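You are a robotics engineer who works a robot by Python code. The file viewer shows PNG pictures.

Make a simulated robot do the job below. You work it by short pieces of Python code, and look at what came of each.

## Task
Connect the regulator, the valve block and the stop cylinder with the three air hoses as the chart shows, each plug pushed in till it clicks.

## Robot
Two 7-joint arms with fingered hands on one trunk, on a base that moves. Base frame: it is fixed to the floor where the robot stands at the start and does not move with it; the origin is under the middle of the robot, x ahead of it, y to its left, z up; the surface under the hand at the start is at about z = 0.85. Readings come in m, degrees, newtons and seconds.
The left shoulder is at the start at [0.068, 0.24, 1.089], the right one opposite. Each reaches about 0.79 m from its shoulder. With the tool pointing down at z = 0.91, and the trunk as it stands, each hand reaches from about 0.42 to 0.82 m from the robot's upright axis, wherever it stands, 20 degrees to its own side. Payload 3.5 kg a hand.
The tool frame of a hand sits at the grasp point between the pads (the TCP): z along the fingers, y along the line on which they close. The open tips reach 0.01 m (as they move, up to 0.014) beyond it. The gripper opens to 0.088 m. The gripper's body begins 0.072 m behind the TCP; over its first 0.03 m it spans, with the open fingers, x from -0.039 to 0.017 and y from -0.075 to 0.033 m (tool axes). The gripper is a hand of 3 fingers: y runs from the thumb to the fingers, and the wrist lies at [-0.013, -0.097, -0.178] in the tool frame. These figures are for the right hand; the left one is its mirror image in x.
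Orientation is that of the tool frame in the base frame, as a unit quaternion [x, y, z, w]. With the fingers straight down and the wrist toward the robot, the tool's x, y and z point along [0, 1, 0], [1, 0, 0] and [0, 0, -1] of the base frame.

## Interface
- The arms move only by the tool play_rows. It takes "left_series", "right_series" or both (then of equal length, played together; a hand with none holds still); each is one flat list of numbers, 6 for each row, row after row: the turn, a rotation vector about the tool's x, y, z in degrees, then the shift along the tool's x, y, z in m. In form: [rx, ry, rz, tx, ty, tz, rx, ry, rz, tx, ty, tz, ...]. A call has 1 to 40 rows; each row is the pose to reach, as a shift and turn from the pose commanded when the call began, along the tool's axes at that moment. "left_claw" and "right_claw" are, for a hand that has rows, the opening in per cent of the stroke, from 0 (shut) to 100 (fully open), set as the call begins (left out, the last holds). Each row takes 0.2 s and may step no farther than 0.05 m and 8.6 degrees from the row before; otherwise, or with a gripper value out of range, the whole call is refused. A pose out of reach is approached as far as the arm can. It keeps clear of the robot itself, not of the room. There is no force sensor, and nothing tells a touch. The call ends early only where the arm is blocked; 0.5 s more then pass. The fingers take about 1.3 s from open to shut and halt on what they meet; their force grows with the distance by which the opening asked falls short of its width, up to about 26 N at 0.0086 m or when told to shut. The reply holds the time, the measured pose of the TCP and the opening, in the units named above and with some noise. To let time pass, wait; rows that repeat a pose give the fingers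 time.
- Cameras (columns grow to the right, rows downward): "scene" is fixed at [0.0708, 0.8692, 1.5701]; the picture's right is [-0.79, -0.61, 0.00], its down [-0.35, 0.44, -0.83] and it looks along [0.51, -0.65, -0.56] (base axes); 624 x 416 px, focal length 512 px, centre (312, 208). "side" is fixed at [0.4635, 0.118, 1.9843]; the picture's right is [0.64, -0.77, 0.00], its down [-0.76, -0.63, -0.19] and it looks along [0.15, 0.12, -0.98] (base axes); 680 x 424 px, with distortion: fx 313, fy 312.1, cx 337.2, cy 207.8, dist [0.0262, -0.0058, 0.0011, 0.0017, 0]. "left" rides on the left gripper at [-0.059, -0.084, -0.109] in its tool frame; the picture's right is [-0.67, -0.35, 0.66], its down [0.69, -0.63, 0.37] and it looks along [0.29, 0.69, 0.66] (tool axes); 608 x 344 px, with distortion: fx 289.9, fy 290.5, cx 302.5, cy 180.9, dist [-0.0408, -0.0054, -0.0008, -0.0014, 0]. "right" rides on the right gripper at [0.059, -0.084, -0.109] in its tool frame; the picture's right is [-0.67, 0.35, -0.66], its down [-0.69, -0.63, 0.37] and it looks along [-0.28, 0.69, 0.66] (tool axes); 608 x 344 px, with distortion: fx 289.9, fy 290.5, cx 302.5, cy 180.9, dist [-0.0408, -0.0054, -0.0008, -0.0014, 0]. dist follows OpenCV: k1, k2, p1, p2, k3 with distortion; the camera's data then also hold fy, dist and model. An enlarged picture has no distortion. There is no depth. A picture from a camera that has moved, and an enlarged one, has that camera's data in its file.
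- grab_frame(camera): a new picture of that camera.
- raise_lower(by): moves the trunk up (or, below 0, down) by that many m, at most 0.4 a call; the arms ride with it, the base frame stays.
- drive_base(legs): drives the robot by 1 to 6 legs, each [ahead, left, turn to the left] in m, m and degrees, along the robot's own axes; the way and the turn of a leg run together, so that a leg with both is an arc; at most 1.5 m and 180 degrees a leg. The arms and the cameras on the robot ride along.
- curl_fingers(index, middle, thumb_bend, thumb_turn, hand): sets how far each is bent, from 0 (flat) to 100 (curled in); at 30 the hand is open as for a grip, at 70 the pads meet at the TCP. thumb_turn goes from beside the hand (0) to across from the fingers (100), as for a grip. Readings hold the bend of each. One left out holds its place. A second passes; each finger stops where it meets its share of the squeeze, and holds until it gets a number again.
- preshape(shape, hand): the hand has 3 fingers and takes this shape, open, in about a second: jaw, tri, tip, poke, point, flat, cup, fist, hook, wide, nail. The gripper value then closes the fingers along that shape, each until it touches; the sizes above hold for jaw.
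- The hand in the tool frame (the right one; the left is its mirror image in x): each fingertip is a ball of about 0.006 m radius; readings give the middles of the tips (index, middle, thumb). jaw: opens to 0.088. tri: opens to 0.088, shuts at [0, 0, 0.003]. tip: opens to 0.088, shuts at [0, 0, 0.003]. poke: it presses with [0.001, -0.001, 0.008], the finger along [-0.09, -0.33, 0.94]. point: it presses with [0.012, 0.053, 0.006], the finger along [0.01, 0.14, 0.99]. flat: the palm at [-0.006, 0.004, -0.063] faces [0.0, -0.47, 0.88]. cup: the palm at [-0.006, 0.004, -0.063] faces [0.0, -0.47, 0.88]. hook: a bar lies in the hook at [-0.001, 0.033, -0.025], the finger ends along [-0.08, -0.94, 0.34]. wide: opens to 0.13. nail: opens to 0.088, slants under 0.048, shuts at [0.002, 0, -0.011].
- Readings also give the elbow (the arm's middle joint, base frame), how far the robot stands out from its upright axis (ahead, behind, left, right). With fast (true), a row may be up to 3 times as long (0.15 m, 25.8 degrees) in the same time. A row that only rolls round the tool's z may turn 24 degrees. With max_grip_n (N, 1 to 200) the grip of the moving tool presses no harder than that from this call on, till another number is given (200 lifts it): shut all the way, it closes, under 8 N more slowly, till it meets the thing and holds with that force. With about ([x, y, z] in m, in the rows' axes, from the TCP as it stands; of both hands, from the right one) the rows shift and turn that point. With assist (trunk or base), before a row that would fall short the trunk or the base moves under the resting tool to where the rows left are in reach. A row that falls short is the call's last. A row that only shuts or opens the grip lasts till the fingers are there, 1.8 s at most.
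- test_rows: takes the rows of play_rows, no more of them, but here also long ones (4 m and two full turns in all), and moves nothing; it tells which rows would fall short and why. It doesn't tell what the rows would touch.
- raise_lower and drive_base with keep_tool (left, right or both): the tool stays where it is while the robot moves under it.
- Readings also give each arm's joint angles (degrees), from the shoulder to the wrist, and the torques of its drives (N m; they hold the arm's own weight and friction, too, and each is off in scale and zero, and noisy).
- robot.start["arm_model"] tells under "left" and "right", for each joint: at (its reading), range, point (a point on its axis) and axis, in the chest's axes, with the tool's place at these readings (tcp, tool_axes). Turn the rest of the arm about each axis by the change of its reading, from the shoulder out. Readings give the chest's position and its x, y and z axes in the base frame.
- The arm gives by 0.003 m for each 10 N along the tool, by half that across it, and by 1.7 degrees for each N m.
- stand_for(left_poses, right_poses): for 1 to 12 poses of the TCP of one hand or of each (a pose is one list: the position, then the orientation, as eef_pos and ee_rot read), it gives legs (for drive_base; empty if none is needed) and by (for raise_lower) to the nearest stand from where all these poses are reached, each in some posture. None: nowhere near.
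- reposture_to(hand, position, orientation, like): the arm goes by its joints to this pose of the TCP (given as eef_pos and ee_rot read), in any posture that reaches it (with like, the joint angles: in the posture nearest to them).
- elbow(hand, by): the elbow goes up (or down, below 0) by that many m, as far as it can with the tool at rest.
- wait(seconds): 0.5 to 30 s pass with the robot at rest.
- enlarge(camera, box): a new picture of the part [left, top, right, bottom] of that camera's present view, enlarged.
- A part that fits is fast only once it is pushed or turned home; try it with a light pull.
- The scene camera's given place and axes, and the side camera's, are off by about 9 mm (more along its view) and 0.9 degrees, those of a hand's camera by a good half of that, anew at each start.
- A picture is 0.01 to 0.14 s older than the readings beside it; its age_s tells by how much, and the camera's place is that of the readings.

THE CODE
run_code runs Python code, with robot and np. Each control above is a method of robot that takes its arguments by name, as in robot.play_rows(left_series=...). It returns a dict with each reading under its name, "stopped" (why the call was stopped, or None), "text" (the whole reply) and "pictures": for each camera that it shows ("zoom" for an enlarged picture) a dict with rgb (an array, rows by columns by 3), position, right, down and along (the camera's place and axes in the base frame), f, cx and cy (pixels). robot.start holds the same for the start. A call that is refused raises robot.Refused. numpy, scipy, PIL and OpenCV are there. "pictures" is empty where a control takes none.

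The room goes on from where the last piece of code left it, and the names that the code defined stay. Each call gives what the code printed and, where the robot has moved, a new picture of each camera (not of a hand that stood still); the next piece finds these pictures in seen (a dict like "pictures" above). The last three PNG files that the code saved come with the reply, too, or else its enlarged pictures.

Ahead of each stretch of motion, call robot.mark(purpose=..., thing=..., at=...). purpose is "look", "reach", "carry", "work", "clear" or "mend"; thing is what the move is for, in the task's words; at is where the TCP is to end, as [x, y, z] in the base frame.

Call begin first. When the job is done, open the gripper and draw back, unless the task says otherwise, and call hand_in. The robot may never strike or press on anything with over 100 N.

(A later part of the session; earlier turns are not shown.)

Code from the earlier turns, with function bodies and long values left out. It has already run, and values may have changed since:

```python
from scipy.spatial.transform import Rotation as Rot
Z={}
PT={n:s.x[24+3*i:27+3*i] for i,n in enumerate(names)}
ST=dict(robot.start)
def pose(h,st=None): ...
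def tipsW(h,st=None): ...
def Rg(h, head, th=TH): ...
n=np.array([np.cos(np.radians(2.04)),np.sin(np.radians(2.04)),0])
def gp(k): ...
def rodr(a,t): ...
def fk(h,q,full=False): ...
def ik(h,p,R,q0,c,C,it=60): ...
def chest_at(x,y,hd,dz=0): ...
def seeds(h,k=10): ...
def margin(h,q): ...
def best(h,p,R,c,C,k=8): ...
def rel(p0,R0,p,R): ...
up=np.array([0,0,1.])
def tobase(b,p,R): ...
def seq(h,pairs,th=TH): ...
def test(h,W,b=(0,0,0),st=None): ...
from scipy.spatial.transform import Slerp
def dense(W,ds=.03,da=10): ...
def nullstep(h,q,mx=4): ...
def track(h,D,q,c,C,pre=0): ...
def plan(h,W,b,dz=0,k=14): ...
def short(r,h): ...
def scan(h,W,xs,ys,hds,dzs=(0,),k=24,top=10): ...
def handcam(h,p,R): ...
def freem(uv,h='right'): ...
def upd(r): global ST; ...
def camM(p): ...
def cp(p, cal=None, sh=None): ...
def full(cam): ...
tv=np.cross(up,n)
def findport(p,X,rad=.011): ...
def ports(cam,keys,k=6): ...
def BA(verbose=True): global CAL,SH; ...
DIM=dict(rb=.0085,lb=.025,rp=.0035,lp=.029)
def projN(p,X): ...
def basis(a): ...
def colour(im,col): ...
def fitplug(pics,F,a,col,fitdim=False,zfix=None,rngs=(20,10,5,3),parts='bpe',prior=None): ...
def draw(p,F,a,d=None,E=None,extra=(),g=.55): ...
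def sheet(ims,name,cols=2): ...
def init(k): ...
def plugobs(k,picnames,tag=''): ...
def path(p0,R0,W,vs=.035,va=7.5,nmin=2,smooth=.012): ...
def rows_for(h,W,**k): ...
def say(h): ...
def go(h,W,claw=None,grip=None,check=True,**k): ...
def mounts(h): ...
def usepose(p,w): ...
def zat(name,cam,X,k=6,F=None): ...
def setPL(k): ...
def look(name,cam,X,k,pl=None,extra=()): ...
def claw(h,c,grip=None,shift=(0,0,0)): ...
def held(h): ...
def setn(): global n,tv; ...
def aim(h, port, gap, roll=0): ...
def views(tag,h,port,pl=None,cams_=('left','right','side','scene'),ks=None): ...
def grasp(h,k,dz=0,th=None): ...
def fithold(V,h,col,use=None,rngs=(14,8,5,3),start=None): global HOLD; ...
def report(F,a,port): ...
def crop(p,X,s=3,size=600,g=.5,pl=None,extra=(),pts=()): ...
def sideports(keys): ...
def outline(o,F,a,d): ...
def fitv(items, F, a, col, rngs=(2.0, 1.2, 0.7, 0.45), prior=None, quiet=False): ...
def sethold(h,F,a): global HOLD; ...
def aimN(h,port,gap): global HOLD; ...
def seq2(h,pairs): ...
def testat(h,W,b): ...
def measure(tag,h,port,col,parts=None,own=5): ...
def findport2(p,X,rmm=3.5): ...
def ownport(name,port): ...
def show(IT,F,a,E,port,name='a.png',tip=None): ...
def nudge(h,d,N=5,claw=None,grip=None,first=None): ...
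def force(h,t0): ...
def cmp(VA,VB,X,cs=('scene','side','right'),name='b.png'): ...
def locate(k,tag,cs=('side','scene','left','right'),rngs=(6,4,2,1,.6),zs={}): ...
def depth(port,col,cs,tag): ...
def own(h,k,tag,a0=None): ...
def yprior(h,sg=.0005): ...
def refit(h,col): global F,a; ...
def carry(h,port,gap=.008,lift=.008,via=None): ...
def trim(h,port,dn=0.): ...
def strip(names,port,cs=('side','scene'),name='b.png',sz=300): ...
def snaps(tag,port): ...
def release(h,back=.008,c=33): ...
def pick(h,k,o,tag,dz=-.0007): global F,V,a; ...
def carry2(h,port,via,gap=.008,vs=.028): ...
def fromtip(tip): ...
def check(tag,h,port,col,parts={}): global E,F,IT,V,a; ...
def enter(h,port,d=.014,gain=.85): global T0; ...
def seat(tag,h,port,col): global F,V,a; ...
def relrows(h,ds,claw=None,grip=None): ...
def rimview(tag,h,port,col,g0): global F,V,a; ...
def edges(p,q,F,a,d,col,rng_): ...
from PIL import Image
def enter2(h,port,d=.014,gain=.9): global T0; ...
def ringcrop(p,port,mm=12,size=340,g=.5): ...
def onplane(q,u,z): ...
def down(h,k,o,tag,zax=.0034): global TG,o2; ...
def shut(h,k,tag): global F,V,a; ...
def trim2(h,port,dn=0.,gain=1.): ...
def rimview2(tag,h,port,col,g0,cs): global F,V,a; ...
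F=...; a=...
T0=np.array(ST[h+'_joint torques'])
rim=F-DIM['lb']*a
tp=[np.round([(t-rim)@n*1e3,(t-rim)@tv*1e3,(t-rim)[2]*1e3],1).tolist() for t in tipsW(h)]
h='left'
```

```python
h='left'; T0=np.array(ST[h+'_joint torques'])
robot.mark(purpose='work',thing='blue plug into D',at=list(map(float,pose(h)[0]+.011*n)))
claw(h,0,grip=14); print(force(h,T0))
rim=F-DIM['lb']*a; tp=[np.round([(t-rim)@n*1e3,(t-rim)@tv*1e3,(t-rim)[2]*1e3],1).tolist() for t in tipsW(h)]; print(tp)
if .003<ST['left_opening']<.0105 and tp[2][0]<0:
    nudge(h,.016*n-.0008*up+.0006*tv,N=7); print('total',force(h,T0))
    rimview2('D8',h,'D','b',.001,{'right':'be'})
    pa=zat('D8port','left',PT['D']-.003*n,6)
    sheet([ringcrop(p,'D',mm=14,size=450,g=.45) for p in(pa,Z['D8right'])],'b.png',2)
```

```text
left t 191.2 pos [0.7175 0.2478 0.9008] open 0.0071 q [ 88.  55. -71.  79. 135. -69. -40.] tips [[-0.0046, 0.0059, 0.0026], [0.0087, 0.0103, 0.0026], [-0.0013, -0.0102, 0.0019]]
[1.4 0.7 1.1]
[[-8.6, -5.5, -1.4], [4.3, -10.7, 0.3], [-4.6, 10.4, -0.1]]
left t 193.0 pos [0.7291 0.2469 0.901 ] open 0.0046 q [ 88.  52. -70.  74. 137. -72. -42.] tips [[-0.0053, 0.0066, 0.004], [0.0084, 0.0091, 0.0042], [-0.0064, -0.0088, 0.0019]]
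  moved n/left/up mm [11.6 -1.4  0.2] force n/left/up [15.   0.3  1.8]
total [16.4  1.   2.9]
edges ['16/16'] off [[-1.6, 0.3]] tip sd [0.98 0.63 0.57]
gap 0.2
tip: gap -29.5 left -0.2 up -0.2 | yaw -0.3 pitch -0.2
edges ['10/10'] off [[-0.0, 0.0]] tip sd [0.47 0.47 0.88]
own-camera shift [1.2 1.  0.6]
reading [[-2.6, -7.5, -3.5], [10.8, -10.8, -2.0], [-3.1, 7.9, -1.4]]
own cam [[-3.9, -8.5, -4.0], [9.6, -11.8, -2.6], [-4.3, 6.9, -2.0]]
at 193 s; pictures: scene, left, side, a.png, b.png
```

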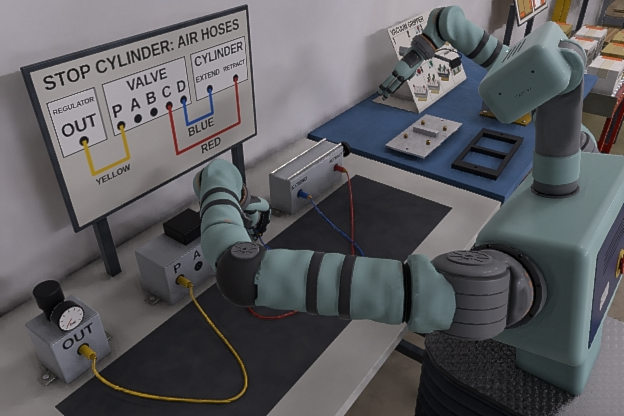

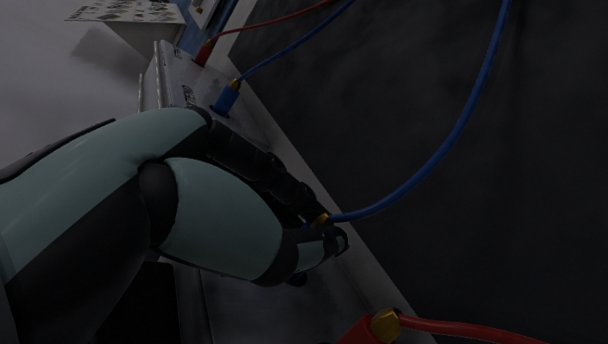

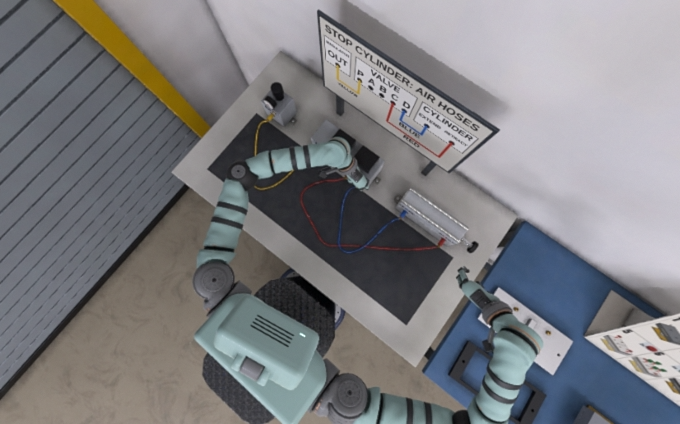

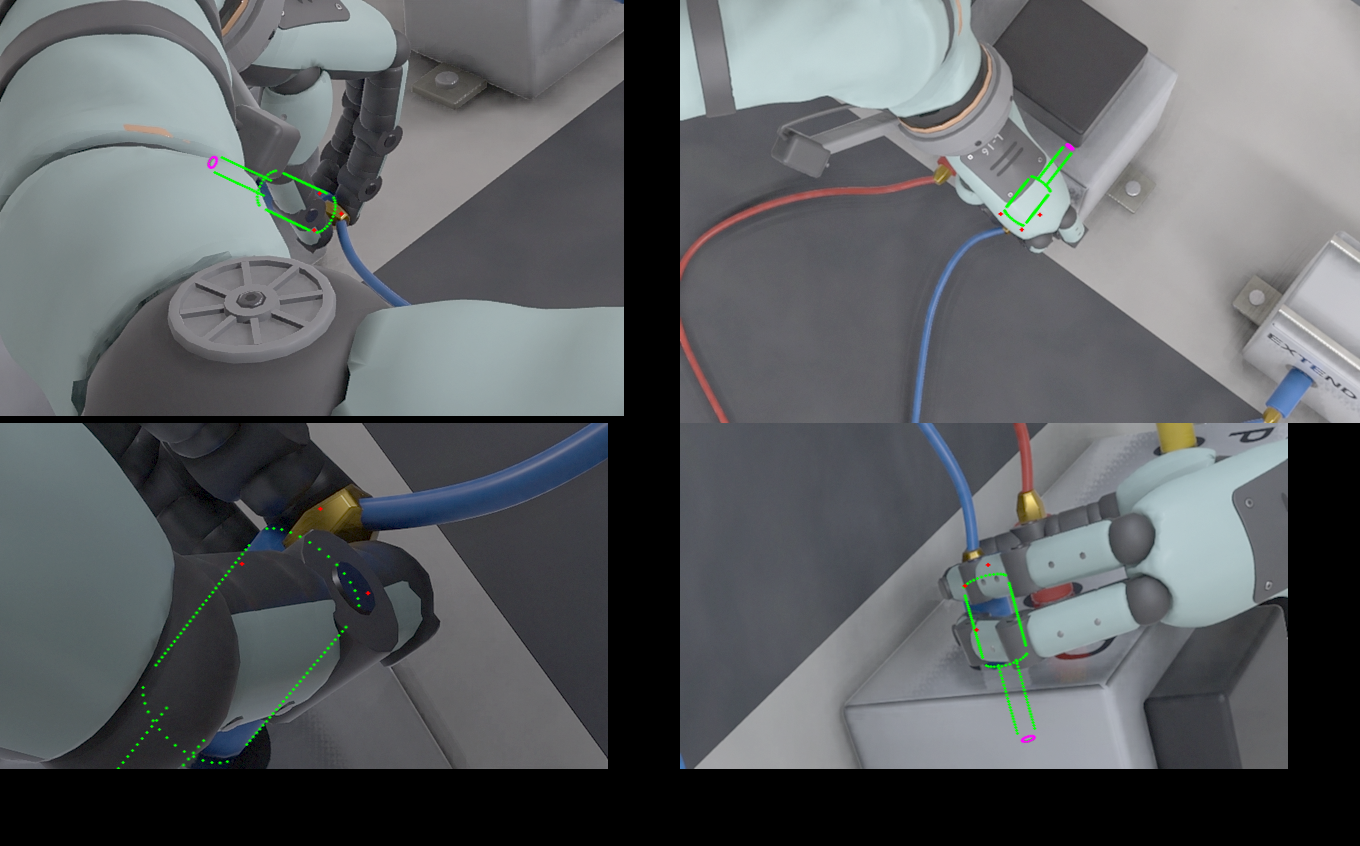

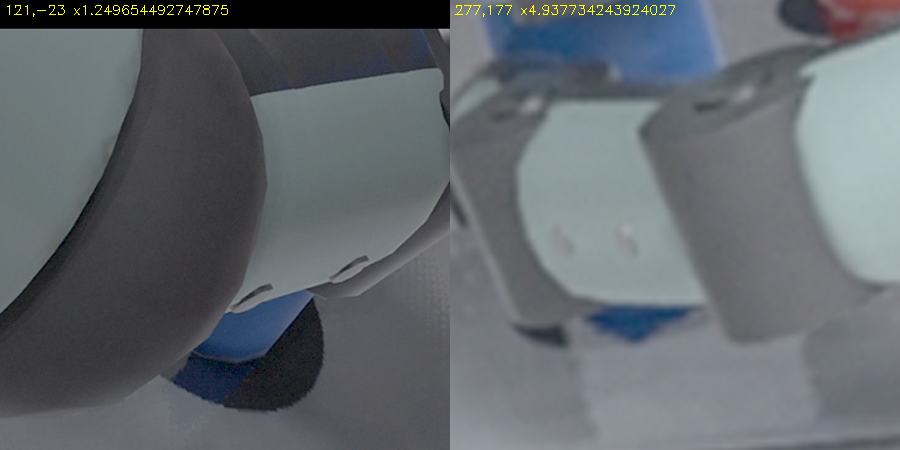

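```python
h='left'
nudge(h,.0042*n+.0004*up,N=3); print('total',force(h,T0))
pb=zat('D9port','left',PT['D']-.003*n,6)
for c in('scene','side','right'): zat('D9'+c,c,PT['D']-.021*n,6)
sheet([ringcrop(p,'D',mm=16,size=450,g=.45) for p in(Z['D8port'],pb)]+[ringcrop(Z['E7port'],'E',mm=16,size=450,g=.45)],'a.png',3)
strip(['D8','D9'],'D',cs=('side','scene'))
```

```text
left t 193.9 pos [0.7299 0.2471 0.9008] open 0.0045 q [ 88.  52. -70.  72. 138. -73. -42.] tips [[-0.0055, 0.0072, 0.0039], [0.0084, 0.0091, 0.0042], [-0.0076, -0.0092, 0.0019]]
  moved n/left/up mm [ 0.8  0.2 -0.2] force n/left/up [10.3 -1.1  1.1]
total [26.8  0.   3.9]
at 194 s; pictures: scene, side, a.png, b.png
```

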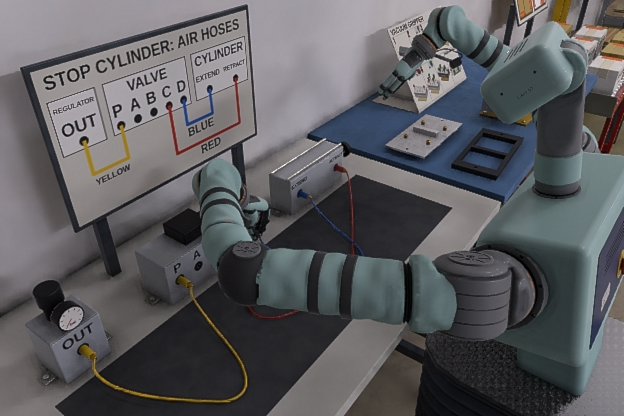

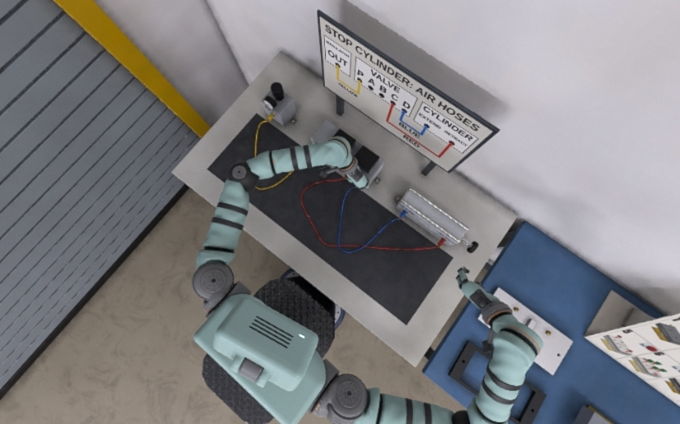

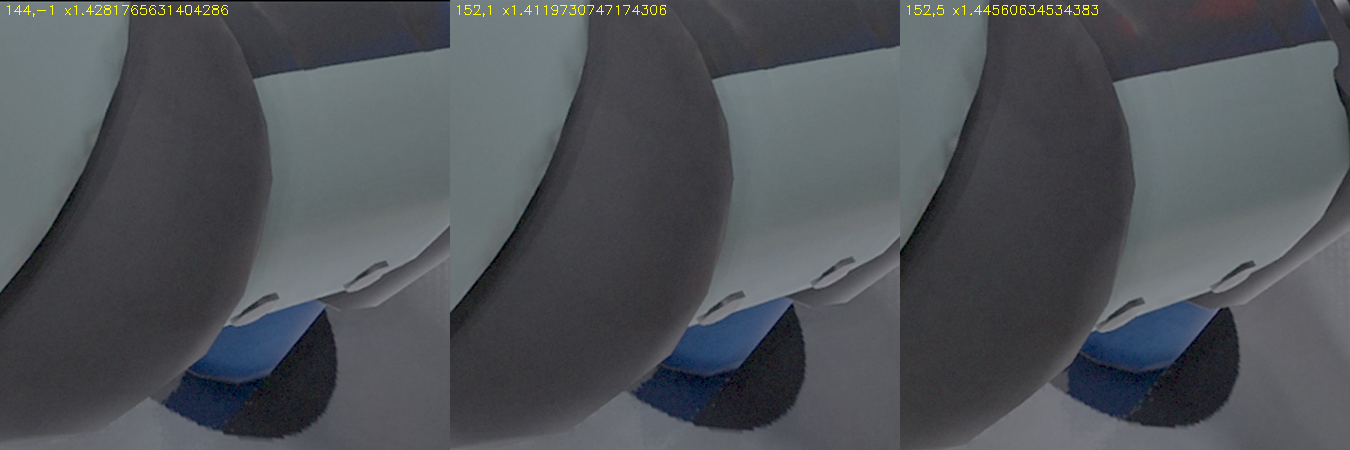

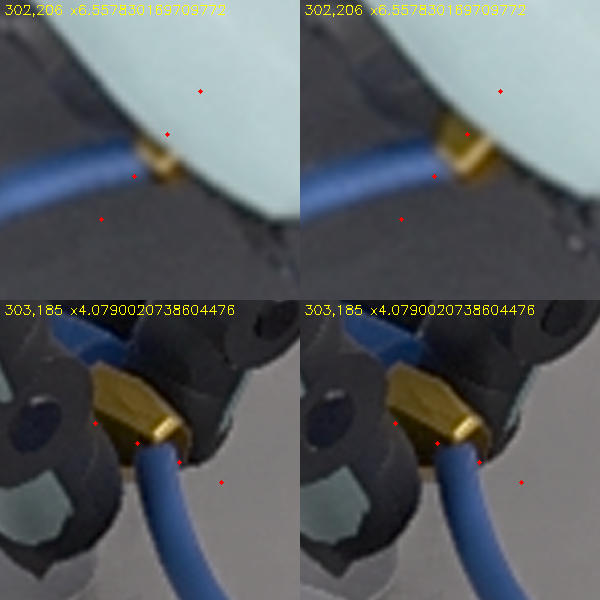

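```python
h='left'; park=np.array([0.655,0.42,1.09]); Rp=Rg('left',0,30)
robot.mark(purpose='clear',thing='blue plug in D',at=list(map(float,park)))
release(h,.013,31)
p,R=pose(h); mid=Slerp([0,1],Rot.concatenate([R,Rp]))
r=go(h,[(p+.028*up-.003*n,R),(p+.085*up-.03*n+.03*tv,mid(.3)),(park,Rp)],vs=.04,va=7)
ims=[]
for c,g in(('right',.6),('left',.45),('side',1),('scene',.7)):
    for port in 'OPCDER':
        pz=zat('fin'+port+c,c,PT[port]-.004*n,6)
        ims.append(ringcrop(pz,port,mm=9,size=250,g=g) if pz is not None else np.zeros((250,250,3),np.uint8))
sheet(ims,'a.png',6)
```

```text
left t 195.1 pos [0.7253 0.2481 0.901 ] open 0.0256 q [ 90.  55. -73.  77. 137. -69. -41.] tips [[-0.005, 0.0196, 0.0034], [0.01, 0.02, 0.0029], [-0.0025, -0.02, 0.0025]]
left t 197.9 pos [0.6549 0.4195 1.0883] open 0.0272 q [ 89.  96. -57. 102. 148. -72. -52.] tips [[-0.0047, 0.0192, 0.0042], [0.0089, 0.0201, 0.003], [-0.0004, -0.0197, 0.0034]]
  err mm [-0.1 -0.5 -1.7] deg [-0.2591  0.2036  0.524 ] 9 rows
at 198 s; pictures: scene, left, side, a.png
```

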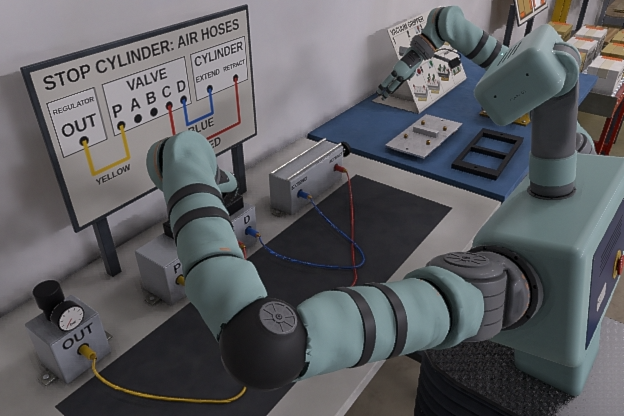

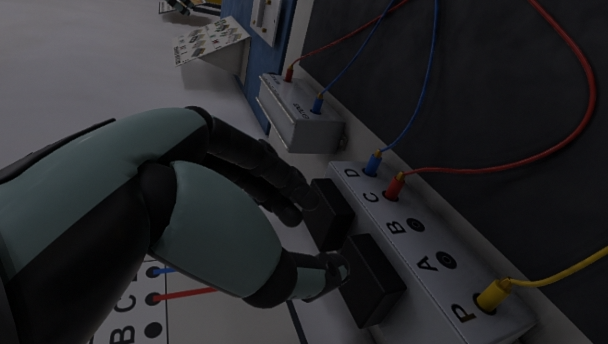

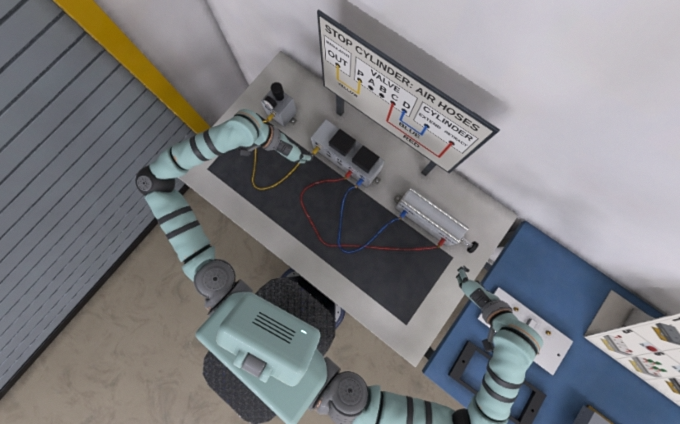

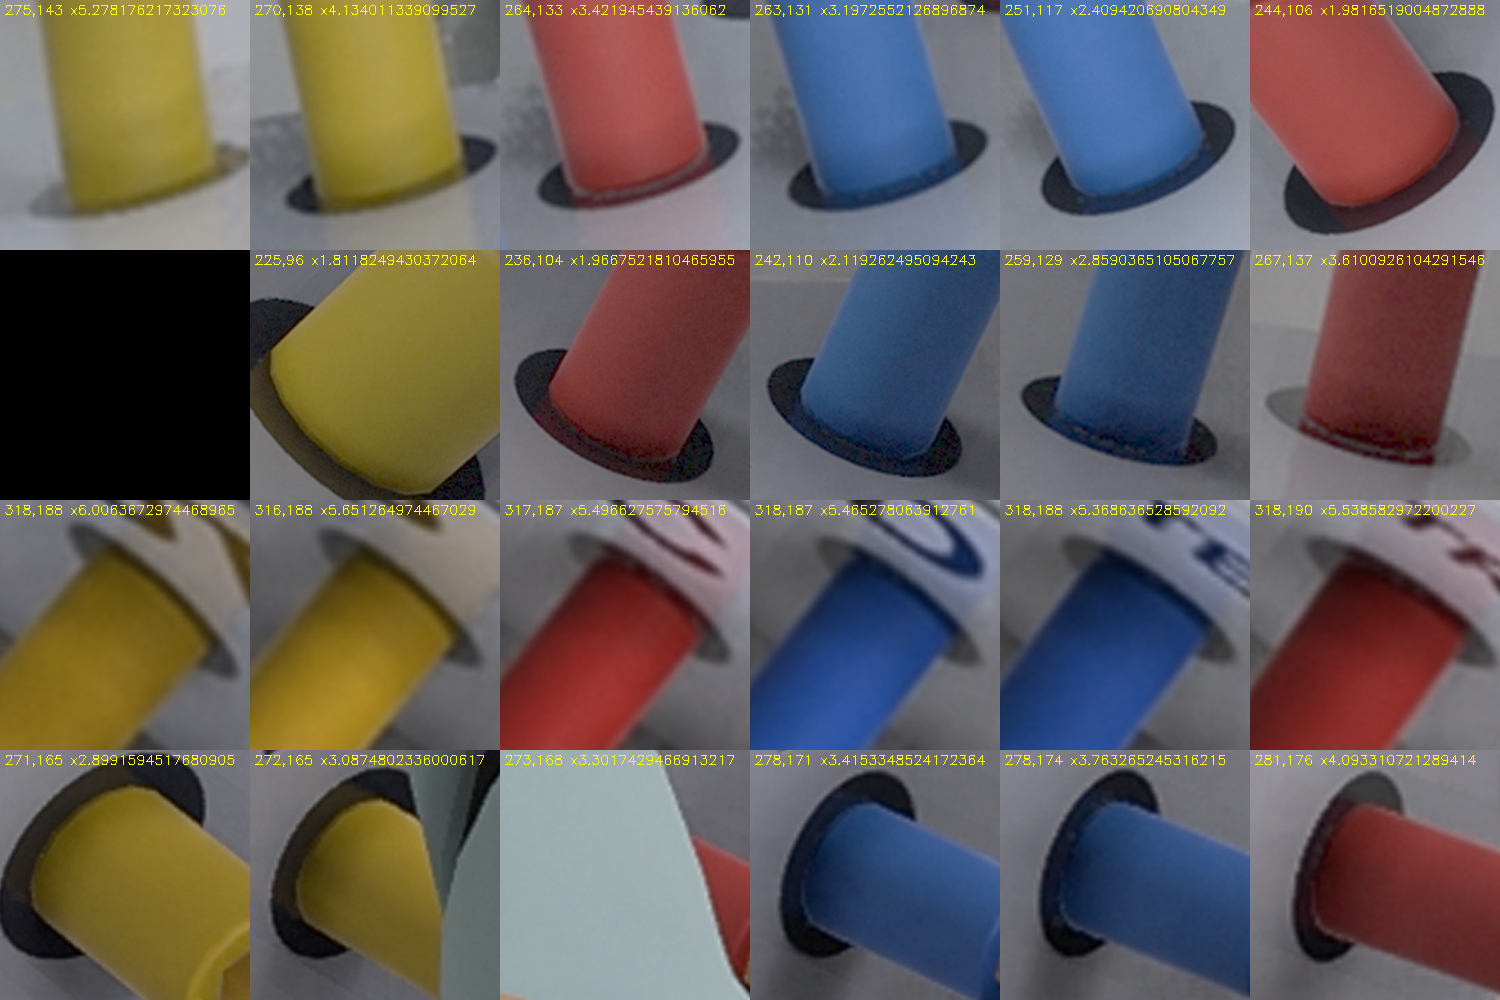

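```python
def discgap(p,port,col):
    # gap from one picture alone: the plug's outline against the port's own dark ring
    q=cp(p); k=q['f']/np.linalg.norm(q['position']-PT[port])/1e3
    pr=lambda FF,aa:np.array([(FF-PT[port])@tv/.0001,(FF-PT[port])[2]/.0001,aa@tv/.01,aa[2]/.01])
    return p,k
for port,col,cs in(('O','y',['right','side','scene']),('P','y',['right','left','side']),('C','r',['right','left','side']),('D','b',['right','left','side']),('E','b',['right','left','side']),('R','r',['right','left','side'])):
    IT=[(Z['fin'+port+c],'be',.6 if c in('left','right') else .3) for c in cs]
    pr=lambda FF,aa:np.array([(FF-PT[port])@tv/.0003,(FF-PT[port])[2]/.0003,aa@tv/.02,aa[2]/.02])
    F,a,E=fitv(IT,PT[port]-.0005*n,n,col,rngs=(3,2,1.2,.7),prior=pr); print(port,'gap %.2f'%((PT[port]-F)@n*1e3),'yaw %.1f pitch %.1f'%(np.degrees(a@tv),np.degrees(a[2])))
sheet([ringcrop(Z['fin'+port+c],port,mm=18,size=480,g=g) for c,g in(('right',.7),('left',.45)) for port in 'PCD'],'a.png',3)
r=robot.enlarge(camera='side',box=[235,0,515,270]); Image.fromarray(r['pictures']['zoom']['rgb']).resize((1000,int(1000*r['pictures']['zoom']['rgb'].shape[0]/r['pictures']['zoom']['rgb'].shape[1]))).save('b.png')
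r=robot.enlarge(camera='side',box=[315,20,500,175]); Image.fromarray(r['pictures']['zoom']['rgb']).save('c.png')
```

```text
edges ['63/80', '74/80', '80/80'] off [[1.0, 0.7], [-0.1, 0.1], [0.2, 0.3]] tip sd [0.23 0.22 0.31]
O gap -0.31 yaw -0.4 pitch -0.7
edges ['69/80', '76/76', '77/78'] off [[0.9, -0.7], [1.6, 1.0], [-0.5, 0.2]] tip sd [0.24 0.2  0.32]
P gap -0.77 yaw -0.1 pitch 0.9
edges ['79/80', '74/74', '76/78'] off [[0.4, -0.6], [0.5, 0.6], [-0.4, 0.3]] tip sd [0.26 0.25 0.3 ]
C gap -0.03 yaw -0.4 pitch 0.4
edges ['78/79', '74/74', '76/78'] off [[0.1, -0.5], [0.4, 0.5], [-0.2, 0.3]] tip sd [0.26 0.26 0.29]
D gap -0.19 yaw -0.2 pitch 0.6
edges ['79/80', '71/72', '77/77'] off [[-0.2, -0.5], [0.1, 0.3], [-0.1, 0.4]] tip sd [0.26 0.26 0.29]
E gap -0.23 yaw -0.1 pitch 0.6
edges ['80/80', '68/73', '75/78'] off [[-0.7, -0.6], [-0.1, 0.5], [0.2, 0.8]] tip sd [0.25 0.23 0.3 ]
R gap -0.11 yaw 0.2 pitch 0.7
at 198 s; pictures: a.png, b.png, c.png
```

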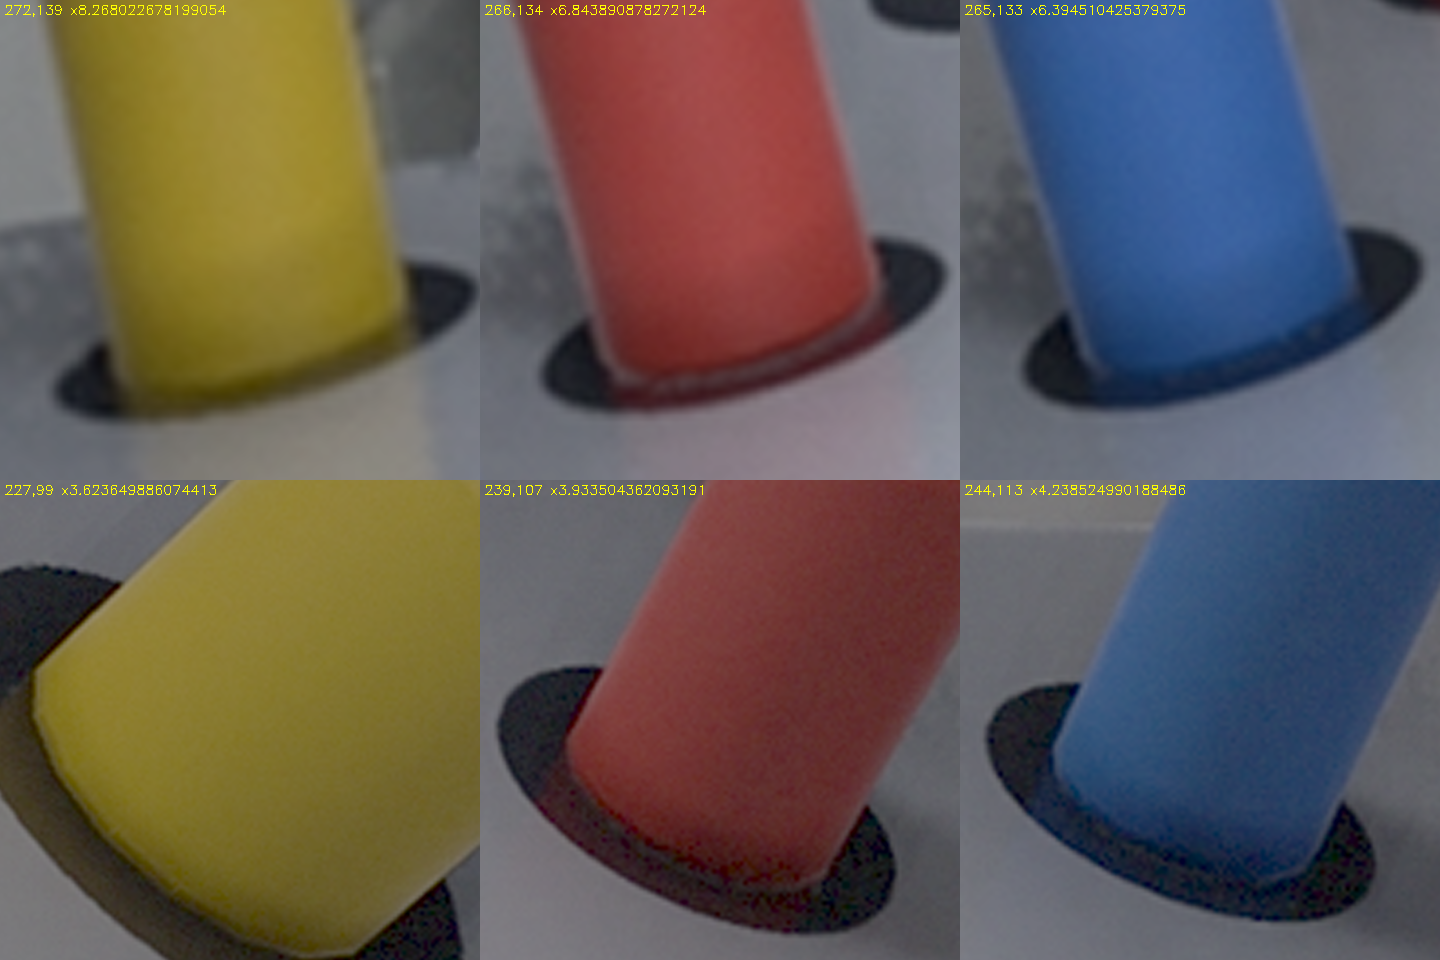

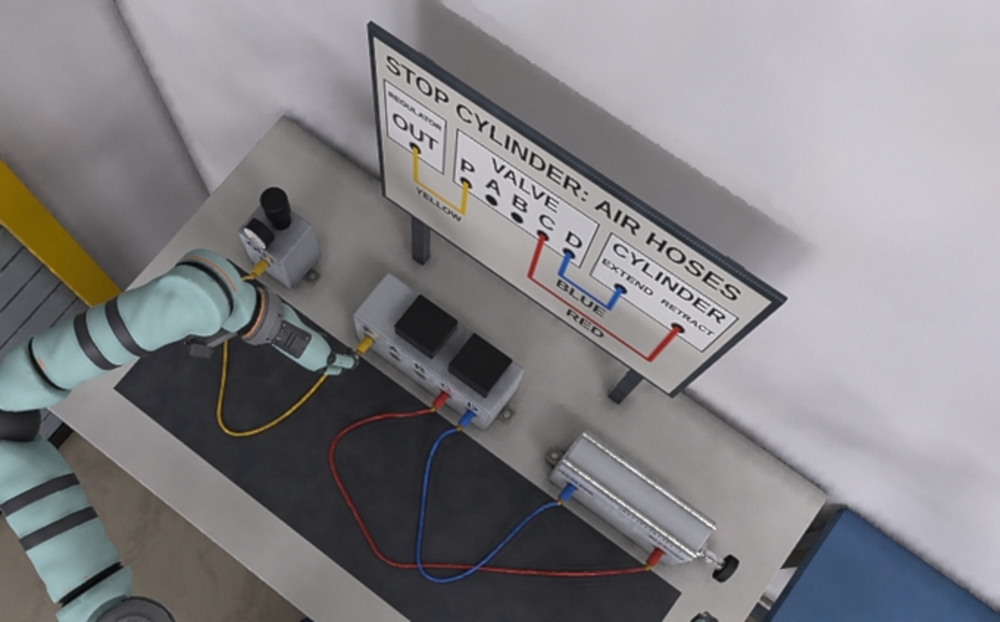

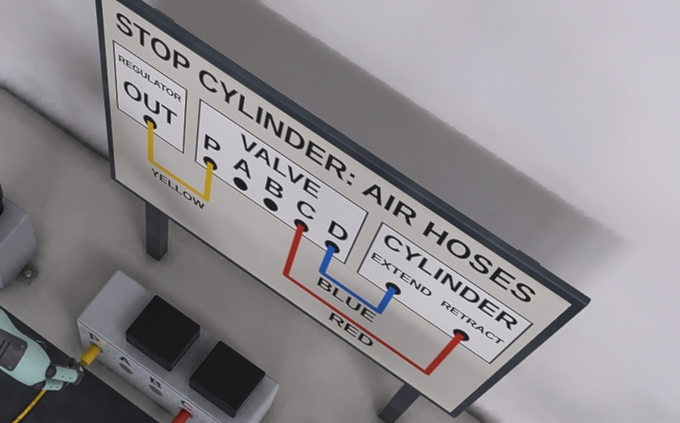

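```python
A={}; d=np.array([-.06,0,.025])
robot.mark(purpose='clear',thing='air hoses',at=list(map(float,pose('left')[0]+d)))
for h in('left','right'):
    p,R=pose(h); rows=[]
    for s in(.1,.33,.62,.87,1): rows+=[0,0,0]+list(map(float,R.inv().apply(d*s)))
    A[h+'_series']=rows
t=robot.test_rows(**A); print(t['text'][:80])
if not t.get('left hand would fall short') and not t.get('right hand would fall short'):
    upd(robot.play_rows(left_claw=100,right_claw=100,**A)); say('left'); say('right'); print(ST['stopped'])
ims=[]
for c,g in(('right',.6),('side',1)):
    for port in 'OPCDER':
        pz=zat('end'+port+c,c,PT[port]-.004*n,6)
        ims.append(ringcrop(pz,port,mm=7,size=230,g=g) if pz is not None else np.zeros((230,230,3),np.uint8))
sheet(ims,'a.png',6)
```

```text
every row is in reach
left fingertips at the last pose, as now bent (base frame)
left t 200.0 pos [0.5919 0.4175 1.1155] open 0.0801 q [ 90. 106. -54. 112. 154. -72. -50.] tips [[-0.0048, 0.0499, 0.0018], [0.0089, 0.0499, 0.0045], [0.0006, -0.0498, 0.0006]]
right t 200.0 pos [ 0.6076 -0.1798  1.1336] open 0.081 q [ 59.  95. -12. 105. 149. -87. -38.] tips [[0.0054, 0.0481, 0.0022], [-0.0087, 0.0488, 0.0038], [0.0002, -0.0491, 0.0007]]
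None
at 203 s; pictures: scene, right, left, side, a.png
```

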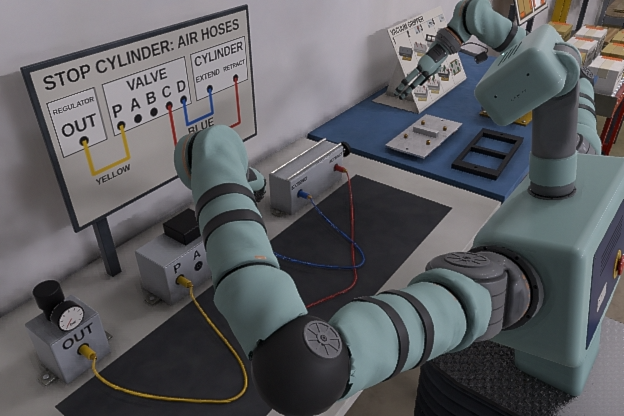

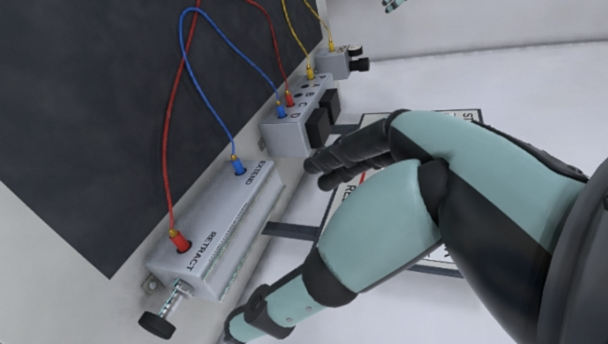

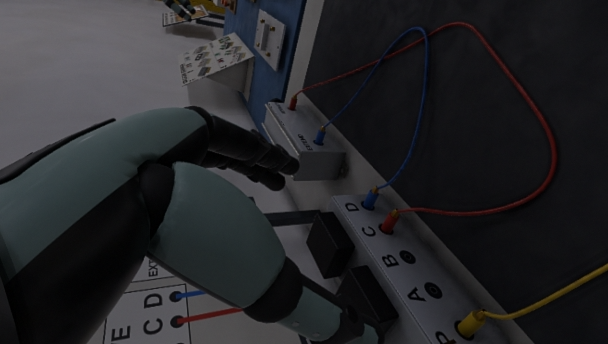

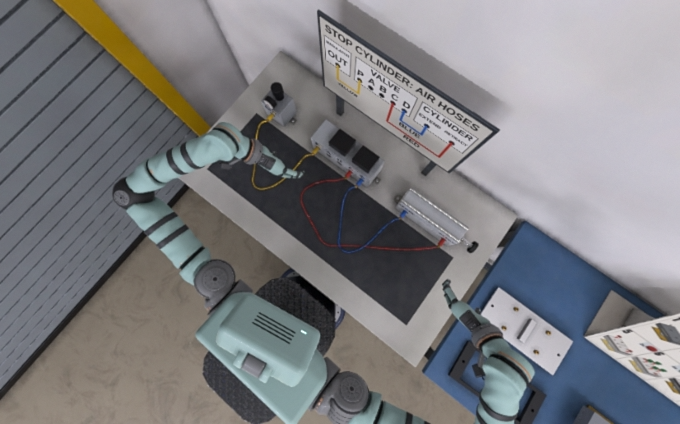

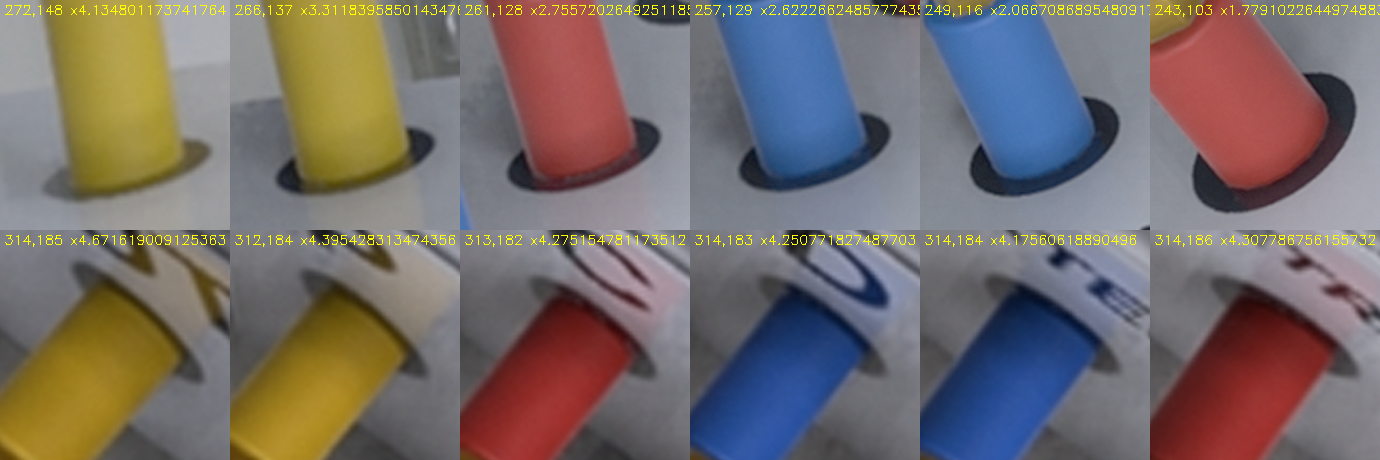

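Request:
hand_in()

```text
Handed in.
```

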